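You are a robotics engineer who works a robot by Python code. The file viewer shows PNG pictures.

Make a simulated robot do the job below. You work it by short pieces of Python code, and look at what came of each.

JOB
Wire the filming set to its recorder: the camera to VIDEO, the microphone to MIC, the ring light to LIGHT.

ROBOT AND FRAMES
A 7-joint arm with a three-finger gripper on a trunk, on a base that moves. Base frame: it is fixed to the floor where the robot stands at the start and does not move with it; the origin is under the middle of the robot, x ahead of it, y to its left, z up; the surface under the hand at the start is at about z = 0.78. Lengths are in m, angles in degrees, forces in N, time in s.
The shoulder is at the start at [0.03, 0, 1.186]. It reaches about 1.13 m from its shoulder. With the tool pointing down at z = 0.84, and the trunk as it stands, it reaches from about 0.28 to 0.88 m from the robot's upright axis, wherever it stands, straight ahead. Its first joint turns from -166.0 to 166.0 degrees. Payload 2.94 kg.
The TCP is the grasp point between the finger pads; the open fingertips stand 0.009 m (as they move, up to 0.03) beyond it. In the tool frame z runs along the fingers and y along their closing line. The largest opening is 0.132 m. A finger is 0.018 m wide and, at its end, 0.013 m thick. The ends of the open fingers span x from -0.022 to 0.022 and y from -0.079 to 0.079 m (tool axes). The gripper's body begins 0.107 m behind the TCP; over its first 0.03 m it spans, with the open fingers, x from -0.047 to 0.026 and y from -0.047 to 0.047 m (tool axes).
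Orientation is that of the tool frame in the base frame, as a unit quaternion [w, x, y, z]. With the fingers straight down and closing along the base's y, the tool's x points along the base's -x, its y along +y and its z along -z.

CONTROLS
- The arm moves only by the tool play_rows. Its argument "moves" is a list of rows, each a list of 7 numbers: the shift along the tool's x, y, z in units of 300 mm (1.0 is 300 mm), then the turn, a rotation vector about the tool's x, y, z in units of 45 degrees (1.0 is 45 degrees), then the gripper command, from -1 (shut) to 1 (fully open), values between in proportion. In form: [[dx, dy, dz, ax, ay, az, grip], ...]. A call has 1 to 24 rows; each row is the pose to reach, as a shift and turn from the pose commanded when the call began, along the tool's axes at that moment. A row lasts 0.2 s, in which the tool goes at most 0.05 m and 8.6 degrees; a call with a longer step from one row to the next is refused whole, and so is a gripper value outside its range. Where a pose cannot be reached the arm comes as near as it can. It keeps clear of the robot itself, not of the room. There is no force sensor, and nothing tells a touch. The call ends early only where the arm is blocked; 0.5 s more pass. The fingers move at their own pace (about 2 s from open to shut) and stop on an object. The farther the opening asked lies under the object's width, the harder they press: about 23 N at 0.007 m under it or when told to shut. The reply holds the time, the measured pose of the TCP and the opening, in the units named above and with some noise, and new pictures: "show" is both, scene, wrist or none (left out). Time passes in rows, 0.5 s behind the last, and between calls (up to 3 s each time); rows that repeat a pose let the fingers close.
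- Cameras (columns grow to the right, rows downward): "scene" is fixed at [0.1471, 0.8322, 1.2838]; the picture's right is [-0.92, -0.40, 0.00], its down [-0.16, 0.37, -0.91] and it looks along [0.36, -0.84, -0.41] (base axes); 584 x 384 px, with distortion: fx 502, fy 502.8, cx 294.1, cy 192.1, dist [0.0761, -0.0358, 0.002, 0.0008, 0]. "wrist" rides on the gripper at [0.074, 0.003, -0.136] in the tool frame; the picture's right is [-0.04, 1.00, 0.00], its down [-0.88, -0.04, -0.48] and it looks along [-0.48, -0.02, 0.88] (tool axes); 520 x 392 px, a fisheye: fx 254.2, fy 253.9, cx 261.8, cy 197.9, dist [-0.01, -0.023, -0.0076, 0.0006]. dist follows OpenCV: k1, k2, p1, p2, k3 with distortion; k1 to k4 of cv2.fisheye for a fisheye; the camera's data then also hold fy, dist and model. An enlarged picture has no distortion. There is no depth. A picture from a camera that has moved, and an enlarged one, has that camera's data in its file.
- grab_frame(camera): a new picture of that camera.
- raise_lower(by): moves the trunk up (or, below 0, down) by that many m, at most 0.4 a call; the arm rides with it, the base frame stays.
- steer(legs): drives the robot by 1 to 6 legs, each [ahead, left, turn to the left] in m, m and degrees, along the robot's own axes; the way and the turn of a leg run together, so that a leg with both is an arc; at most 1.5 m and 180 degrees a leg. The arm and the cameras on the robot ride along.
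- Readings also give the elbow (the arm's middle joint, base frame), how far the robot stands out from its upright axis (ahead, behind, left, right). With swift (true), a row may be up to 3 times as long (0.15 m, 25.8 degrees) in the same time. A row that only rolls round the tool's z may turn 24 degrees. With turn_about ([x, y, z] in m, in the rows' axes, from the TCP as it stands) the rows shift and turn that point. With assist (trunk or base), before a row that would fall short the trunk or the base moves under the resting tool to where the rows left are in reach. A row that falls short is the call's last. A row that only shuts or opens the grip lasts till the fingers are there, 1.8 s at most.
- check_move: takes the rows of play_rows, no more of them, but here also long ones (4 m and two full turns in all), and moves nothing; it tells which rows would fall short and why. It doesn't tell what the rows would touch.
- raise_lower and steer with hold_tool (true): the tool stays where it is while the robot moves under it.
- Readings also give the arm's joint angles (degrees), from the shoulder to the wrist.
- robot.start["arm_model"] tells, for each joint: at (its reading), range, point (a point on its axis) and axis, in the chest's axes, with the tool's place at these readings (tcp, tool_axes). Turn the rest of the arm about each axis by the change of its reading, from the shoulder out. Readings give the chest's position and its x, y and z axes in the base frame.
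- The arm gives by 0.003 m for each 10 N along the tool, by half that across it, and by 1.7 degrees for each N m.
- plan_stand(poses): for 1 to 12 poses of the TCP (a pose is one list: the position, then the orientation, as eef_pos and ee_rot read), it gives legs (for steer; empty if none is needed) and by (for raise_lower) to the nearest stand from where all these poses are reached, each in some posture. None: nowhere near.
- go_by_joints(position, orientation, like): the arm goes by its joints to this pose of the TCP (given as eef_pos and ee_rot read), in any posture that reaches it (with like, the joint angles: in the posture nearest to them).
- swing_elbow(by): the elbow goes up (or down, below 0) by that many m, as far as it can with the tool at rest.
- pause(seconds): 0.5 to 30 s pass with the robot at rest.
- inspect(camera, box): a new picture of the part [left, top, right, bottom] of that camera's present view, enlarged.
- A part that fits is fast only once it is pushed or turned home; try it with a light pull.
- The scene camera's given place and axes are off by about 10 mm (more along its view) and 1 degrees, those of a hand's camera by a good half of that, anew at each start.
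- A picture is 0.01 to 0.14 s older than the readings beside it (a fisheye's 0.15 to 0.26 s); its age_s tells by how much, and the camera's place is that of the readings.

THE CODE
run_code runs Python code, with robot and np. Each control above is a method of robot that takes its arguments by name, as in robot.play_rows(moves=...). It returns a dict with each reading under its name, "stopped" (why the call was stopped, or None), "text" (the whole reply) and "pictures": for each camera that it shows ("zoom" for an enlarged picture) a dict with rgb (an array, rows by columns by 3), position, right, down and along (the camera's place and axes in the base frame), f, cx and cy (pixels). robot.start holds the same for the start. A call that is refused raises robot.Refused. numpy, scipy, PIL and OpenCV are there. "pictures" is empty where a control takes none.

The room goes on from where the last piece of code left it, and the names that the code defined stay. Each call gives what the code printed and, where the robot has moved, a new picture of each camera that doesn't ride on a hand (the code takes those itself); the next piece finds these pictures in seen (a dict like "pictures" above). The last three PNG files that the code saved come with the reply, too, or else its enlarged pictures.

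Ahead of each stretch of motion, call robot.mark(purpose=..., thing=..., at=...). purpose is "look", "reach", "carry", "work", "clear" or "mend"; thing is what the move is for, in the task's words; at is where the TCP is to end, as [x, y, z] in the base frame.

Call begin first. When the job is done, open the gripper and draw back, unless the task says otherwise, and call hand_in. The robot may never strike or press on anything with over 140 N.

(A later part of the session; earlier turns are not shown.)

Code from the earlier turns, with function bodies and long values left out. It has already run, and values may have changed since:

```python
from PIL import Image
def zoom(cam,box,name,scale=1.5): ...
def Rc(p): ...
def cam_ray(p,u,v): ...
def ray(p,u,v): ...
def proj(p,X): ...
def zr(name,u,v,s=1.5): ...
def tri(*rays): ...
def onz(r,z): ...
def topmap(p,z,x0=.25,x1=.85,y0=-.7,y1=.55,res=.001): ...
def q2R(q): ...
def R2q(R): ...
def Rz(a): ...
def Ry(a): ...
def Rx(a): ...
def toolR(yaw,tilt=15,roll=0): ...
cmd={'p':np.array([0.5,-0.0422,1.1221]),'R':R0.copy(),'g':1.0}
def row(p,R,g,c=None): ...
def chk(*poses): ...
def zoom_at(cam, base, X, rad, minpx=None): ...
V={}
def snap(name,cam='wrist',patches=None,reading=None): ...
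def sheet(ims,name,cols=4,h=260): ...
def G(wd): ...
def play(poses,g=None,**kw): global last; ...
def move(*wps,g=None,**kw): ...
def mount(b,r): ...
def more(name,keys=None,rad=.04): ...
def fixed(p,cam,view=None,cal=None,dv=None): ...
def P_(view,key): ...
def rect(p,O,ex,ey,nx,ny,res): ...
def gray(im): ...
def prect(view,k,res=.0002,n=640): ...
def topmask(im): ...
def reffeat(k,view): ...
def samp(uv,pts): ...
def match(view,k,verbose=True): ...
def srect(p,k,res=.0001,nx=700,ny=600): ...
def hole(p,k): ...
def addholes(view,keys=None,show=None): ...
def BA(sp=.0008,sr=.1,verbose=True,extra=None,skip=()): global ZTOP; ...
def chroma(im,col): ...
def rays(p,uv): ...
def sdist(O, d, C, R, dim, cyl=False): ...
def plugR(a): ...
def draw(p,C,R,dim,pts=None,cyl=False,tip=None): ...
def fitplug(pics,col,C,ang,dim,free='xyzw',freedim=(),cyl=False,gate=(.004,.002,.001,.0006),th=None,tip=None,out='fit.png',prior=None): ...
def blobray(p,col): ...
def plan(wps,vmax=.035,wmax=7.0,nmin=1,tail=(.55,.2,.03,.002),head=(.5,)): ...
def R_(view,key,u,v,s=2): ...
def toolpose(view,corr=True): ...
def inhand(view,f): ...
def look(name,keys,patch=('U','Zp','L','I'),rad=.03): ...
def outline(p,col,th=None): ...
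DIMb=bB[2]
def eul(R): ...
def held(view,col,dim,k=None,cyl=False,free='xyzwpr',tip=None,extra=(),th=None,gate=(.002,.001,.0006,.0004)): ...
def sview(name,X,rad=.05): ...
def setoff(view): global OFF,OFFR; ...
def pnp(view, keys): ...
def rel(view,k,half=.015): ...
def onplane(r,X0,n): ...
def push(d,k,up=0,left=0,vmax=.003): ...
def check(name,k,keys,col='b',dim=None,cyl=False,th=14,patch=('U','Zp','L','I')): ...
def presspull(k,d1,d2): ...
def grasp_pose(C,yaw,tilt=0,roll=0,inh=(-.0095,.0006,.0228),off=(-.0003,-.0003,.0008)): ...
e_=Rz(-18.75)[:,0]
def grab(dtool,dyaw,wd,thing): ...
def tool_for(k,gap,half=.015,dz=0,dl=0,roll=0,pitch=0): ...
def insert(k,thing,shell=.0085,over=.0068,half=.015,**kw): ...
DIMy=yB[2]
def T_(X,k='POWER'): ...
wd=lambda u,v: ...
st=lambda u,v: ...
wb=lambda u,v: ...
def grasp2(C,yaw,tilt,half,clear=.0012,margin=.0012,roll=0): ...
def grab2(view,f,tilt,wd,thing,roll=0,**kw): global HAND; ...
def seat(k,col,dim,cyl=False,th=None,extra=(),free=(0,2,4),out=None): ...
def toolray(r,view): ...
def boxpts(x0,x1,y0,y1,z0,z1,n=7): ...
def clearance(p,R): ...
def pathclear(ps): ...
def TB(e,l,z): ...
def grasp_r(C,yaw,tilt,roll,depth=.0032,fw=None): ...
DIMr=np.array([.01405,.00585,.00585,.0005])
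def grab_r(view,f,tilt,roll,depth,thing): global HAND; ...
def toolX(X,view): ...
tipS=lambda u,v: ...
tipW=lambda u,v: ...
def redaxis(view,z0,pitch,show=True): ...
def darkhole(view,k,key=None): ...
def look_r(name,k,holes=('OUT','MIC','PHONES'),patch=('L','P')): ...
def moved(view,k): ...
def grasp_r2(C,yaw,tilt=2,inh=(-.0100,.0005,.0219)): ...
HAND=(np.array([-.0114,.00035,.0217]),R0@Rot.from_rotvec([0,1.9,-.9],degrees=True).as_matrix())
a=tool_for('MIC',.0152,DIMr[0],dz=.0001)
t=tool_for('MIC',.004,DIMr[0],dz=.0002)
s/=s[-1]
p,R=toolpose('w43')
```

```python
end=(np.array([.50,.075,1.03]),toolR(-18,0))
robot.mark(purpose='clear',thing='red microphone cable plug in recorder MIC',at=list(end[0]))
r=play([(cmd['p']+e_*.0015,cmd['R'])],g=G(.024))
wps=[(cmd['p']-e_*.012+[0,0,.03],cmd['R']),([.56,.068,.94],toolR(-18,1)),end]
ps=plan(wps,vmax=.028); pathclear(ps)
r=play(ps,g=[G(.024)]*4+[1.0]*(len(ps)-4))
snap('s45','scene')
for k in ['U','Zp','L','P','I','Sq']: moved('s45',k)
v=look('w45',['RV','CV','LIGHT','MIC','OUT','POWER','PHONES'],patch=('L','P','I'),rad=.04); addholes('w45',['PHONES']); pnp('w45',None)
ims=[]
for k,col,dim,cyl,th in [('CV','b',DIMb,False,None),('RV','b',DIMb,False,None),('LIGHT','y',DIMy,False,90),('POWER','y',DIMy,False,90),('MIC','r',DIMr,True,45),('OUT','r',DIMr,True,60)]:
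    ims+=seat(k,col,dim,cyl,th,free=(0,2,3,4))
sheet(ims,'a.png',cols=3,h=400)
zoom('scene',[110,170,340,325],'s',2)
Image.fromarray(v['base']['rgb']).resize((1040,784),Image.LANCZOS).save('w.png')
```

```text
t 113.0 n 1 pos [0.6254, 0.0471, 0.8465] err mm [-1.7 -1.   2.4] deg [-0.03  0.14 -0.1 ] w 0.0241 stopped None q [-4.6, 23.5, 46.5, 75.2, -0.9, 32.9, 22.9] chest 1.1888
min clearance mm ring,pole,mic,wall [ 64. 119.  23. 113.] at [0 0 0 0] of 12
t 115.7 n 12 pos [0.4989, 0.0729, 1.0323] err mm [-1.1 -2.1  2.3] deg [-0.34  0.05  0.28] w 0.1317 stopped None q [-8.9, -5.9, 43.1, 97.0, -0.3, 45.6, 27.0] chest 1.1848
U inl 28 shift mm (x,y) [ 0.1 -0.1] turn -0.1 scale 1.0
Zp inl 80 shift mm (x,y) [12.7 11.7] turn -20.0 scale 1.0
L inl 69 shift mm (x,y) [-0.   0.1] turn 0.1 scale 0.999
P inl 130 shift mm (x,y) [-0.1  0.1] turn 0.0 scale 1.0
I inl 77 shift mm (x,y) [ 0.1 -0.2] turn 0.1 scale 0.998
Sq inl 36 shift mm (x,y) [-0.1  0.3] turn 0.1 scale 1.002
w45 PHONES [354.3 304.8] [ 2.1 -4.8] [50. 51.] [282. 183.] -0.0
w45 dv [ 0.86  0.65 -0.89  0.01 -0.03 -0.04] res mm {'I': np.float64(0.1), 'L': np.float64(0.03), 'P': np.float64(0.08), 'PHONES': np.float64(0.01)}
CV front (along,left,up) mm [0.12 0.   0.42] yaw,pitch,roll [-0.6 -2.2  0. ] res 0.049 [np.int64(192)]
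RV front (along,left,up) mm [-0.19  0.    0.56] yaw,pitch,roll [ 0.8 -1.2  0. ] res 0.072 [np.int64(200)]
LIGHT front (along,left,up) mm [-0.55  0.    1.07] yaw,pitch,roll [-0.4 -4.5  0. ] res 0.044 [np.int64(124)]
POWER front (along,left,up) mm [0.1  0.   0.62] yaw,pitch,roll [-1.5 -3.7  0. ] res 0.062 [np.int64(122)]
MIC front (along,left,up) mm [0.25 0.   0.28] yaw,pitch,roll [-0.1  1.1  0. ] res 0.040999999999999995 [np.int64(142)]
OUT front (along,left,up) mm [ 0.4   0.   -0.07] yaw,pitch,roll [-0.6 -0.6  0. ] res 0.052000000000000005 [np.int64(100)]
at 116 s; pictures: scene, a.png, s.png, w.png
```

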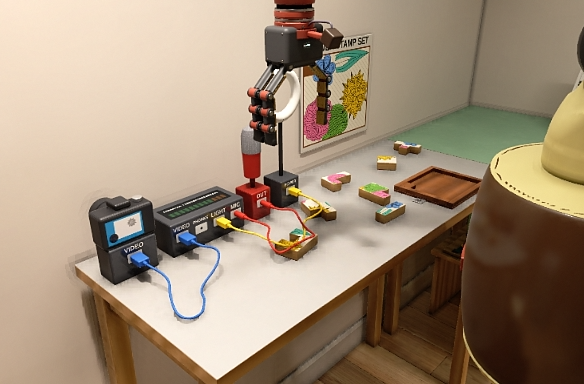

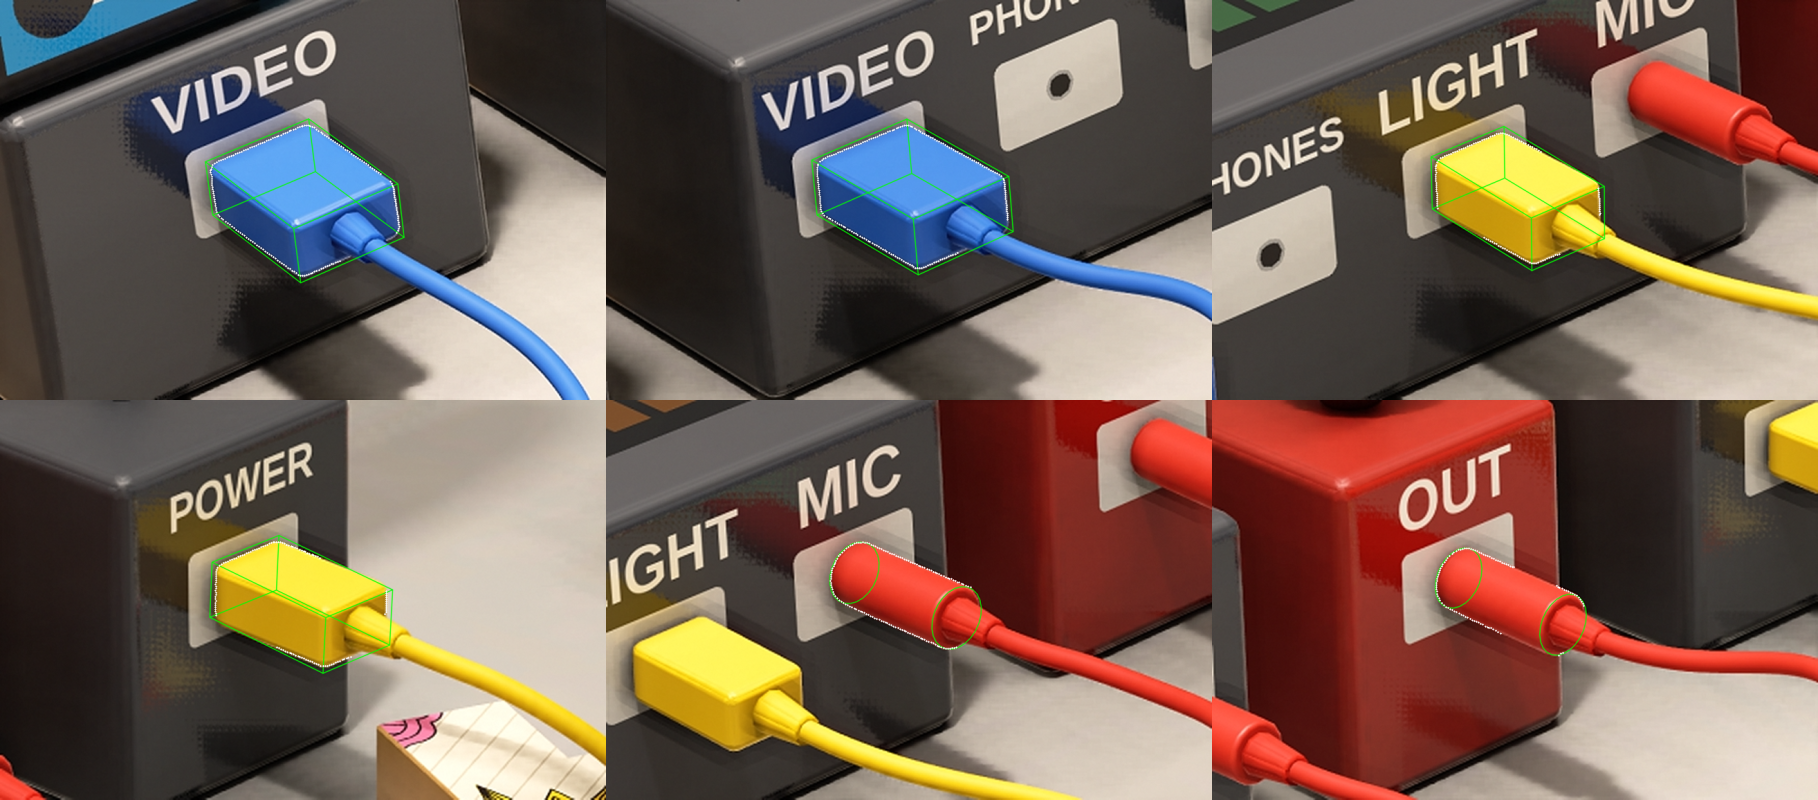

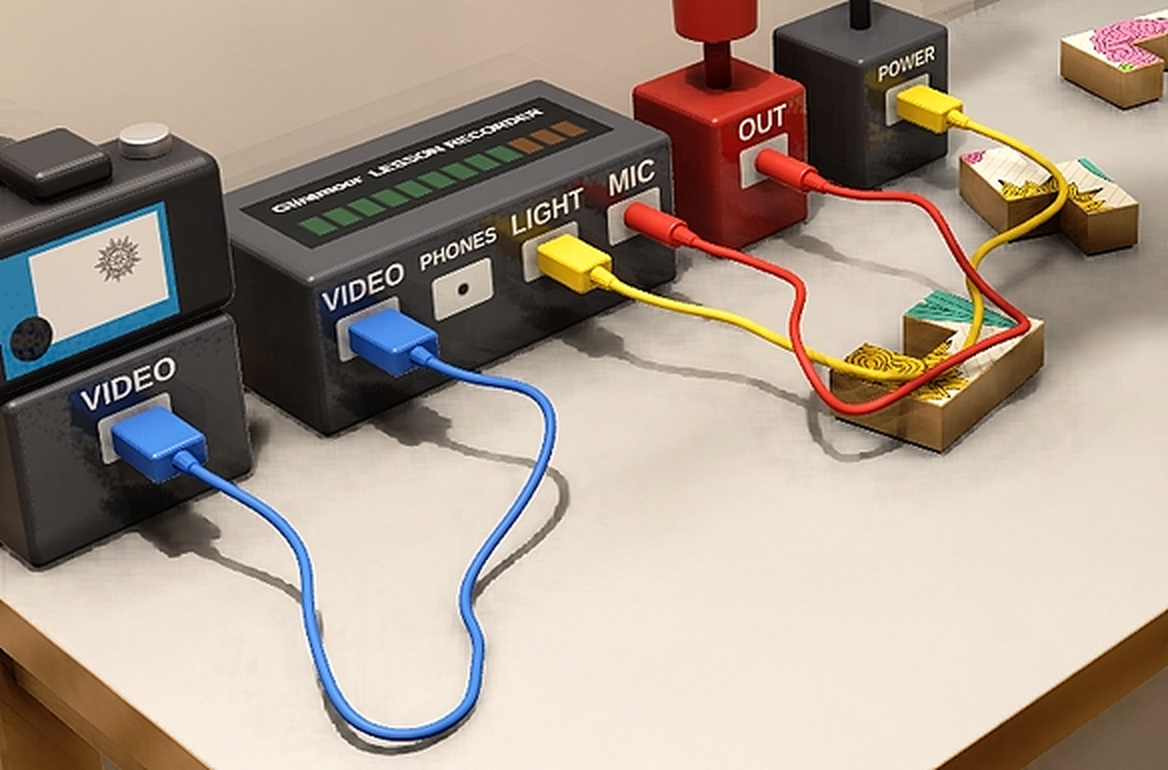

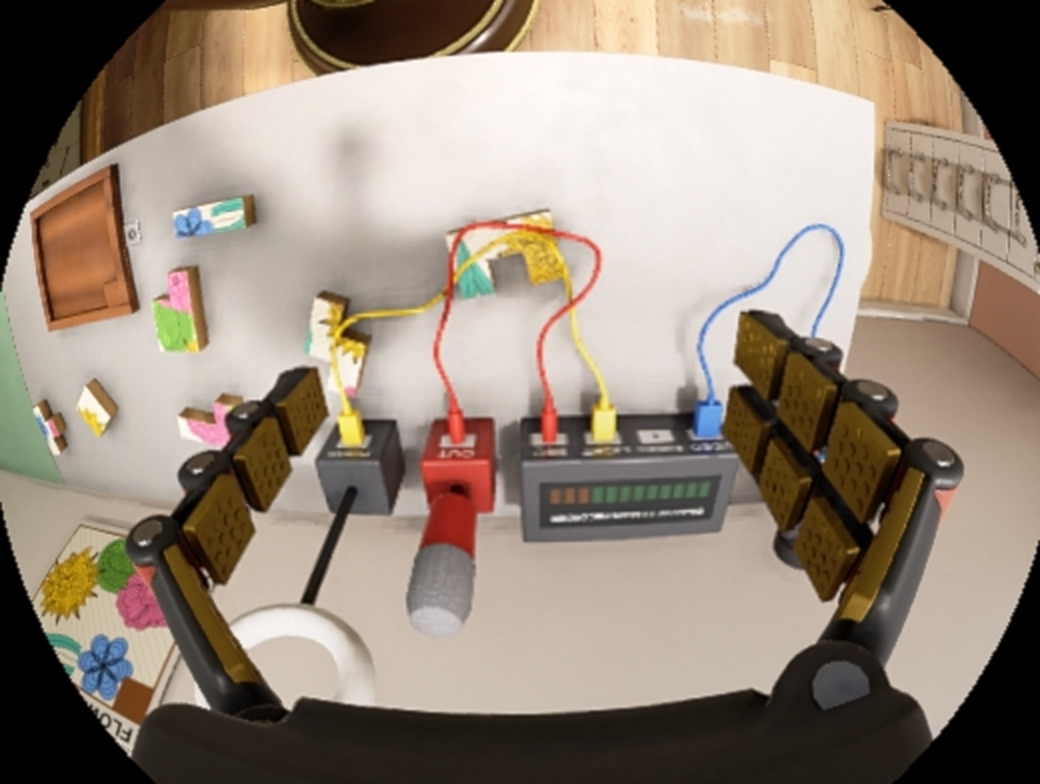

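```python
ims=[]
for k,col,dim,cyl,th in [('RV','b',DIMb,False,None),('LIGHT','y',DIMy,False,90),('POWER','y',DIMy,False,90),('MIC','r',DIMr,True,45),('OUT','r',DIMr,True,60)]:
    ims+=seat(k,col,dim,cyl,th,extra=[P_('w45',k)],free=(0,1,2,3,4))[1:]
sheet(ims,'a.png',cols=3,h=560)
```

```text
RV front (along,left,up) mm [ 0.25 -0.28  0.36] yaw,pitch,roll [ 0.6 -1.3  0. ] res 0.10700000000000001 [np.int64(200), np.int64(216)]
LIGHT front (along,left,up) mm [-0.14 -0.12  0.7 ] yaw,pitch,roll [ 0.4 -1.5  0. ] res 0.10400000000000001 [np.int64(112), np.int64(174)]
POWER front (along,left,up) mm [0.27 0.11 0.36] yaw,pitch,roll [-0.2 -0.8  0. ] res 0.047 [np.int64(115), np.int64(130)]
MIC front (along,left,up) mm [0.31 0.07 0.32] yaw,pitch,roll [-0.3  1.3  0. ] res 0.045 [np.int64(140), np.int64(152)]
OUT front (along,left,up) mm [ 0.55  0.   -0.1 ] yaw,pitch,roll [-0.3 -0.7  0. ] res 0.05 [np.int64(99), np.int64(124)]
at 116 s; pictures: a.png
```

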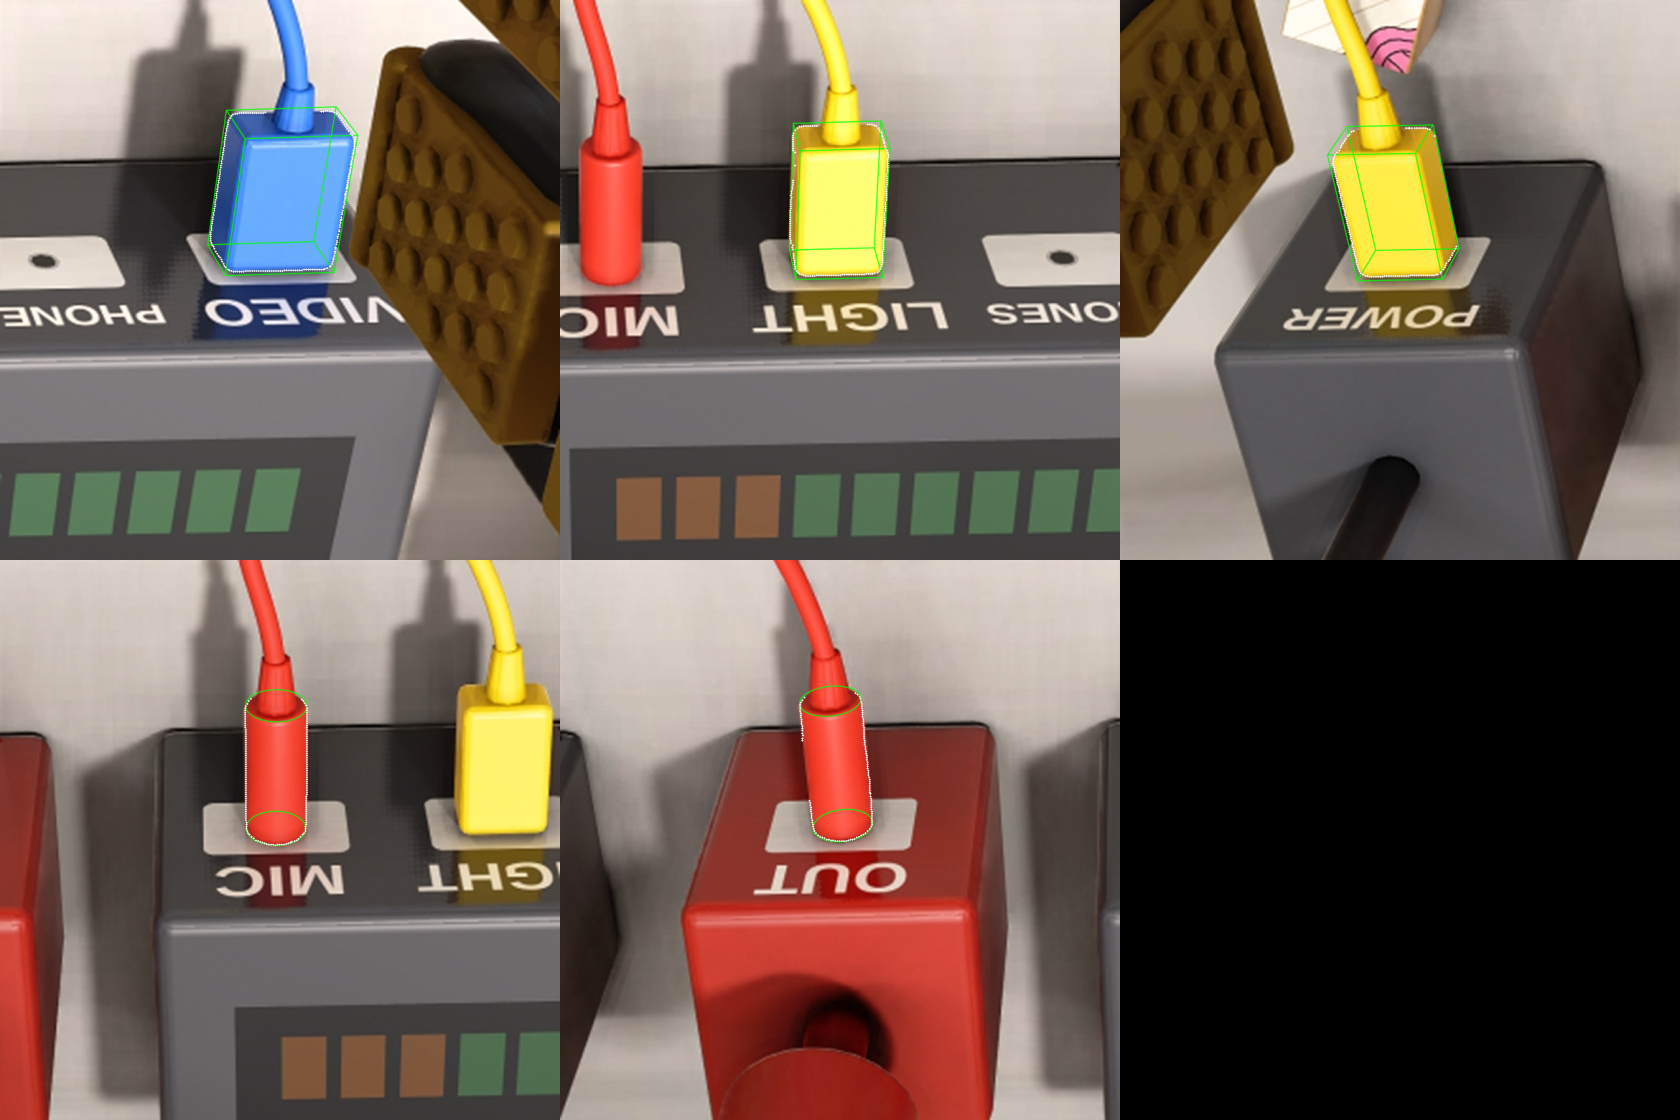

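Request:
hand_in()

```text
Handed in.
```

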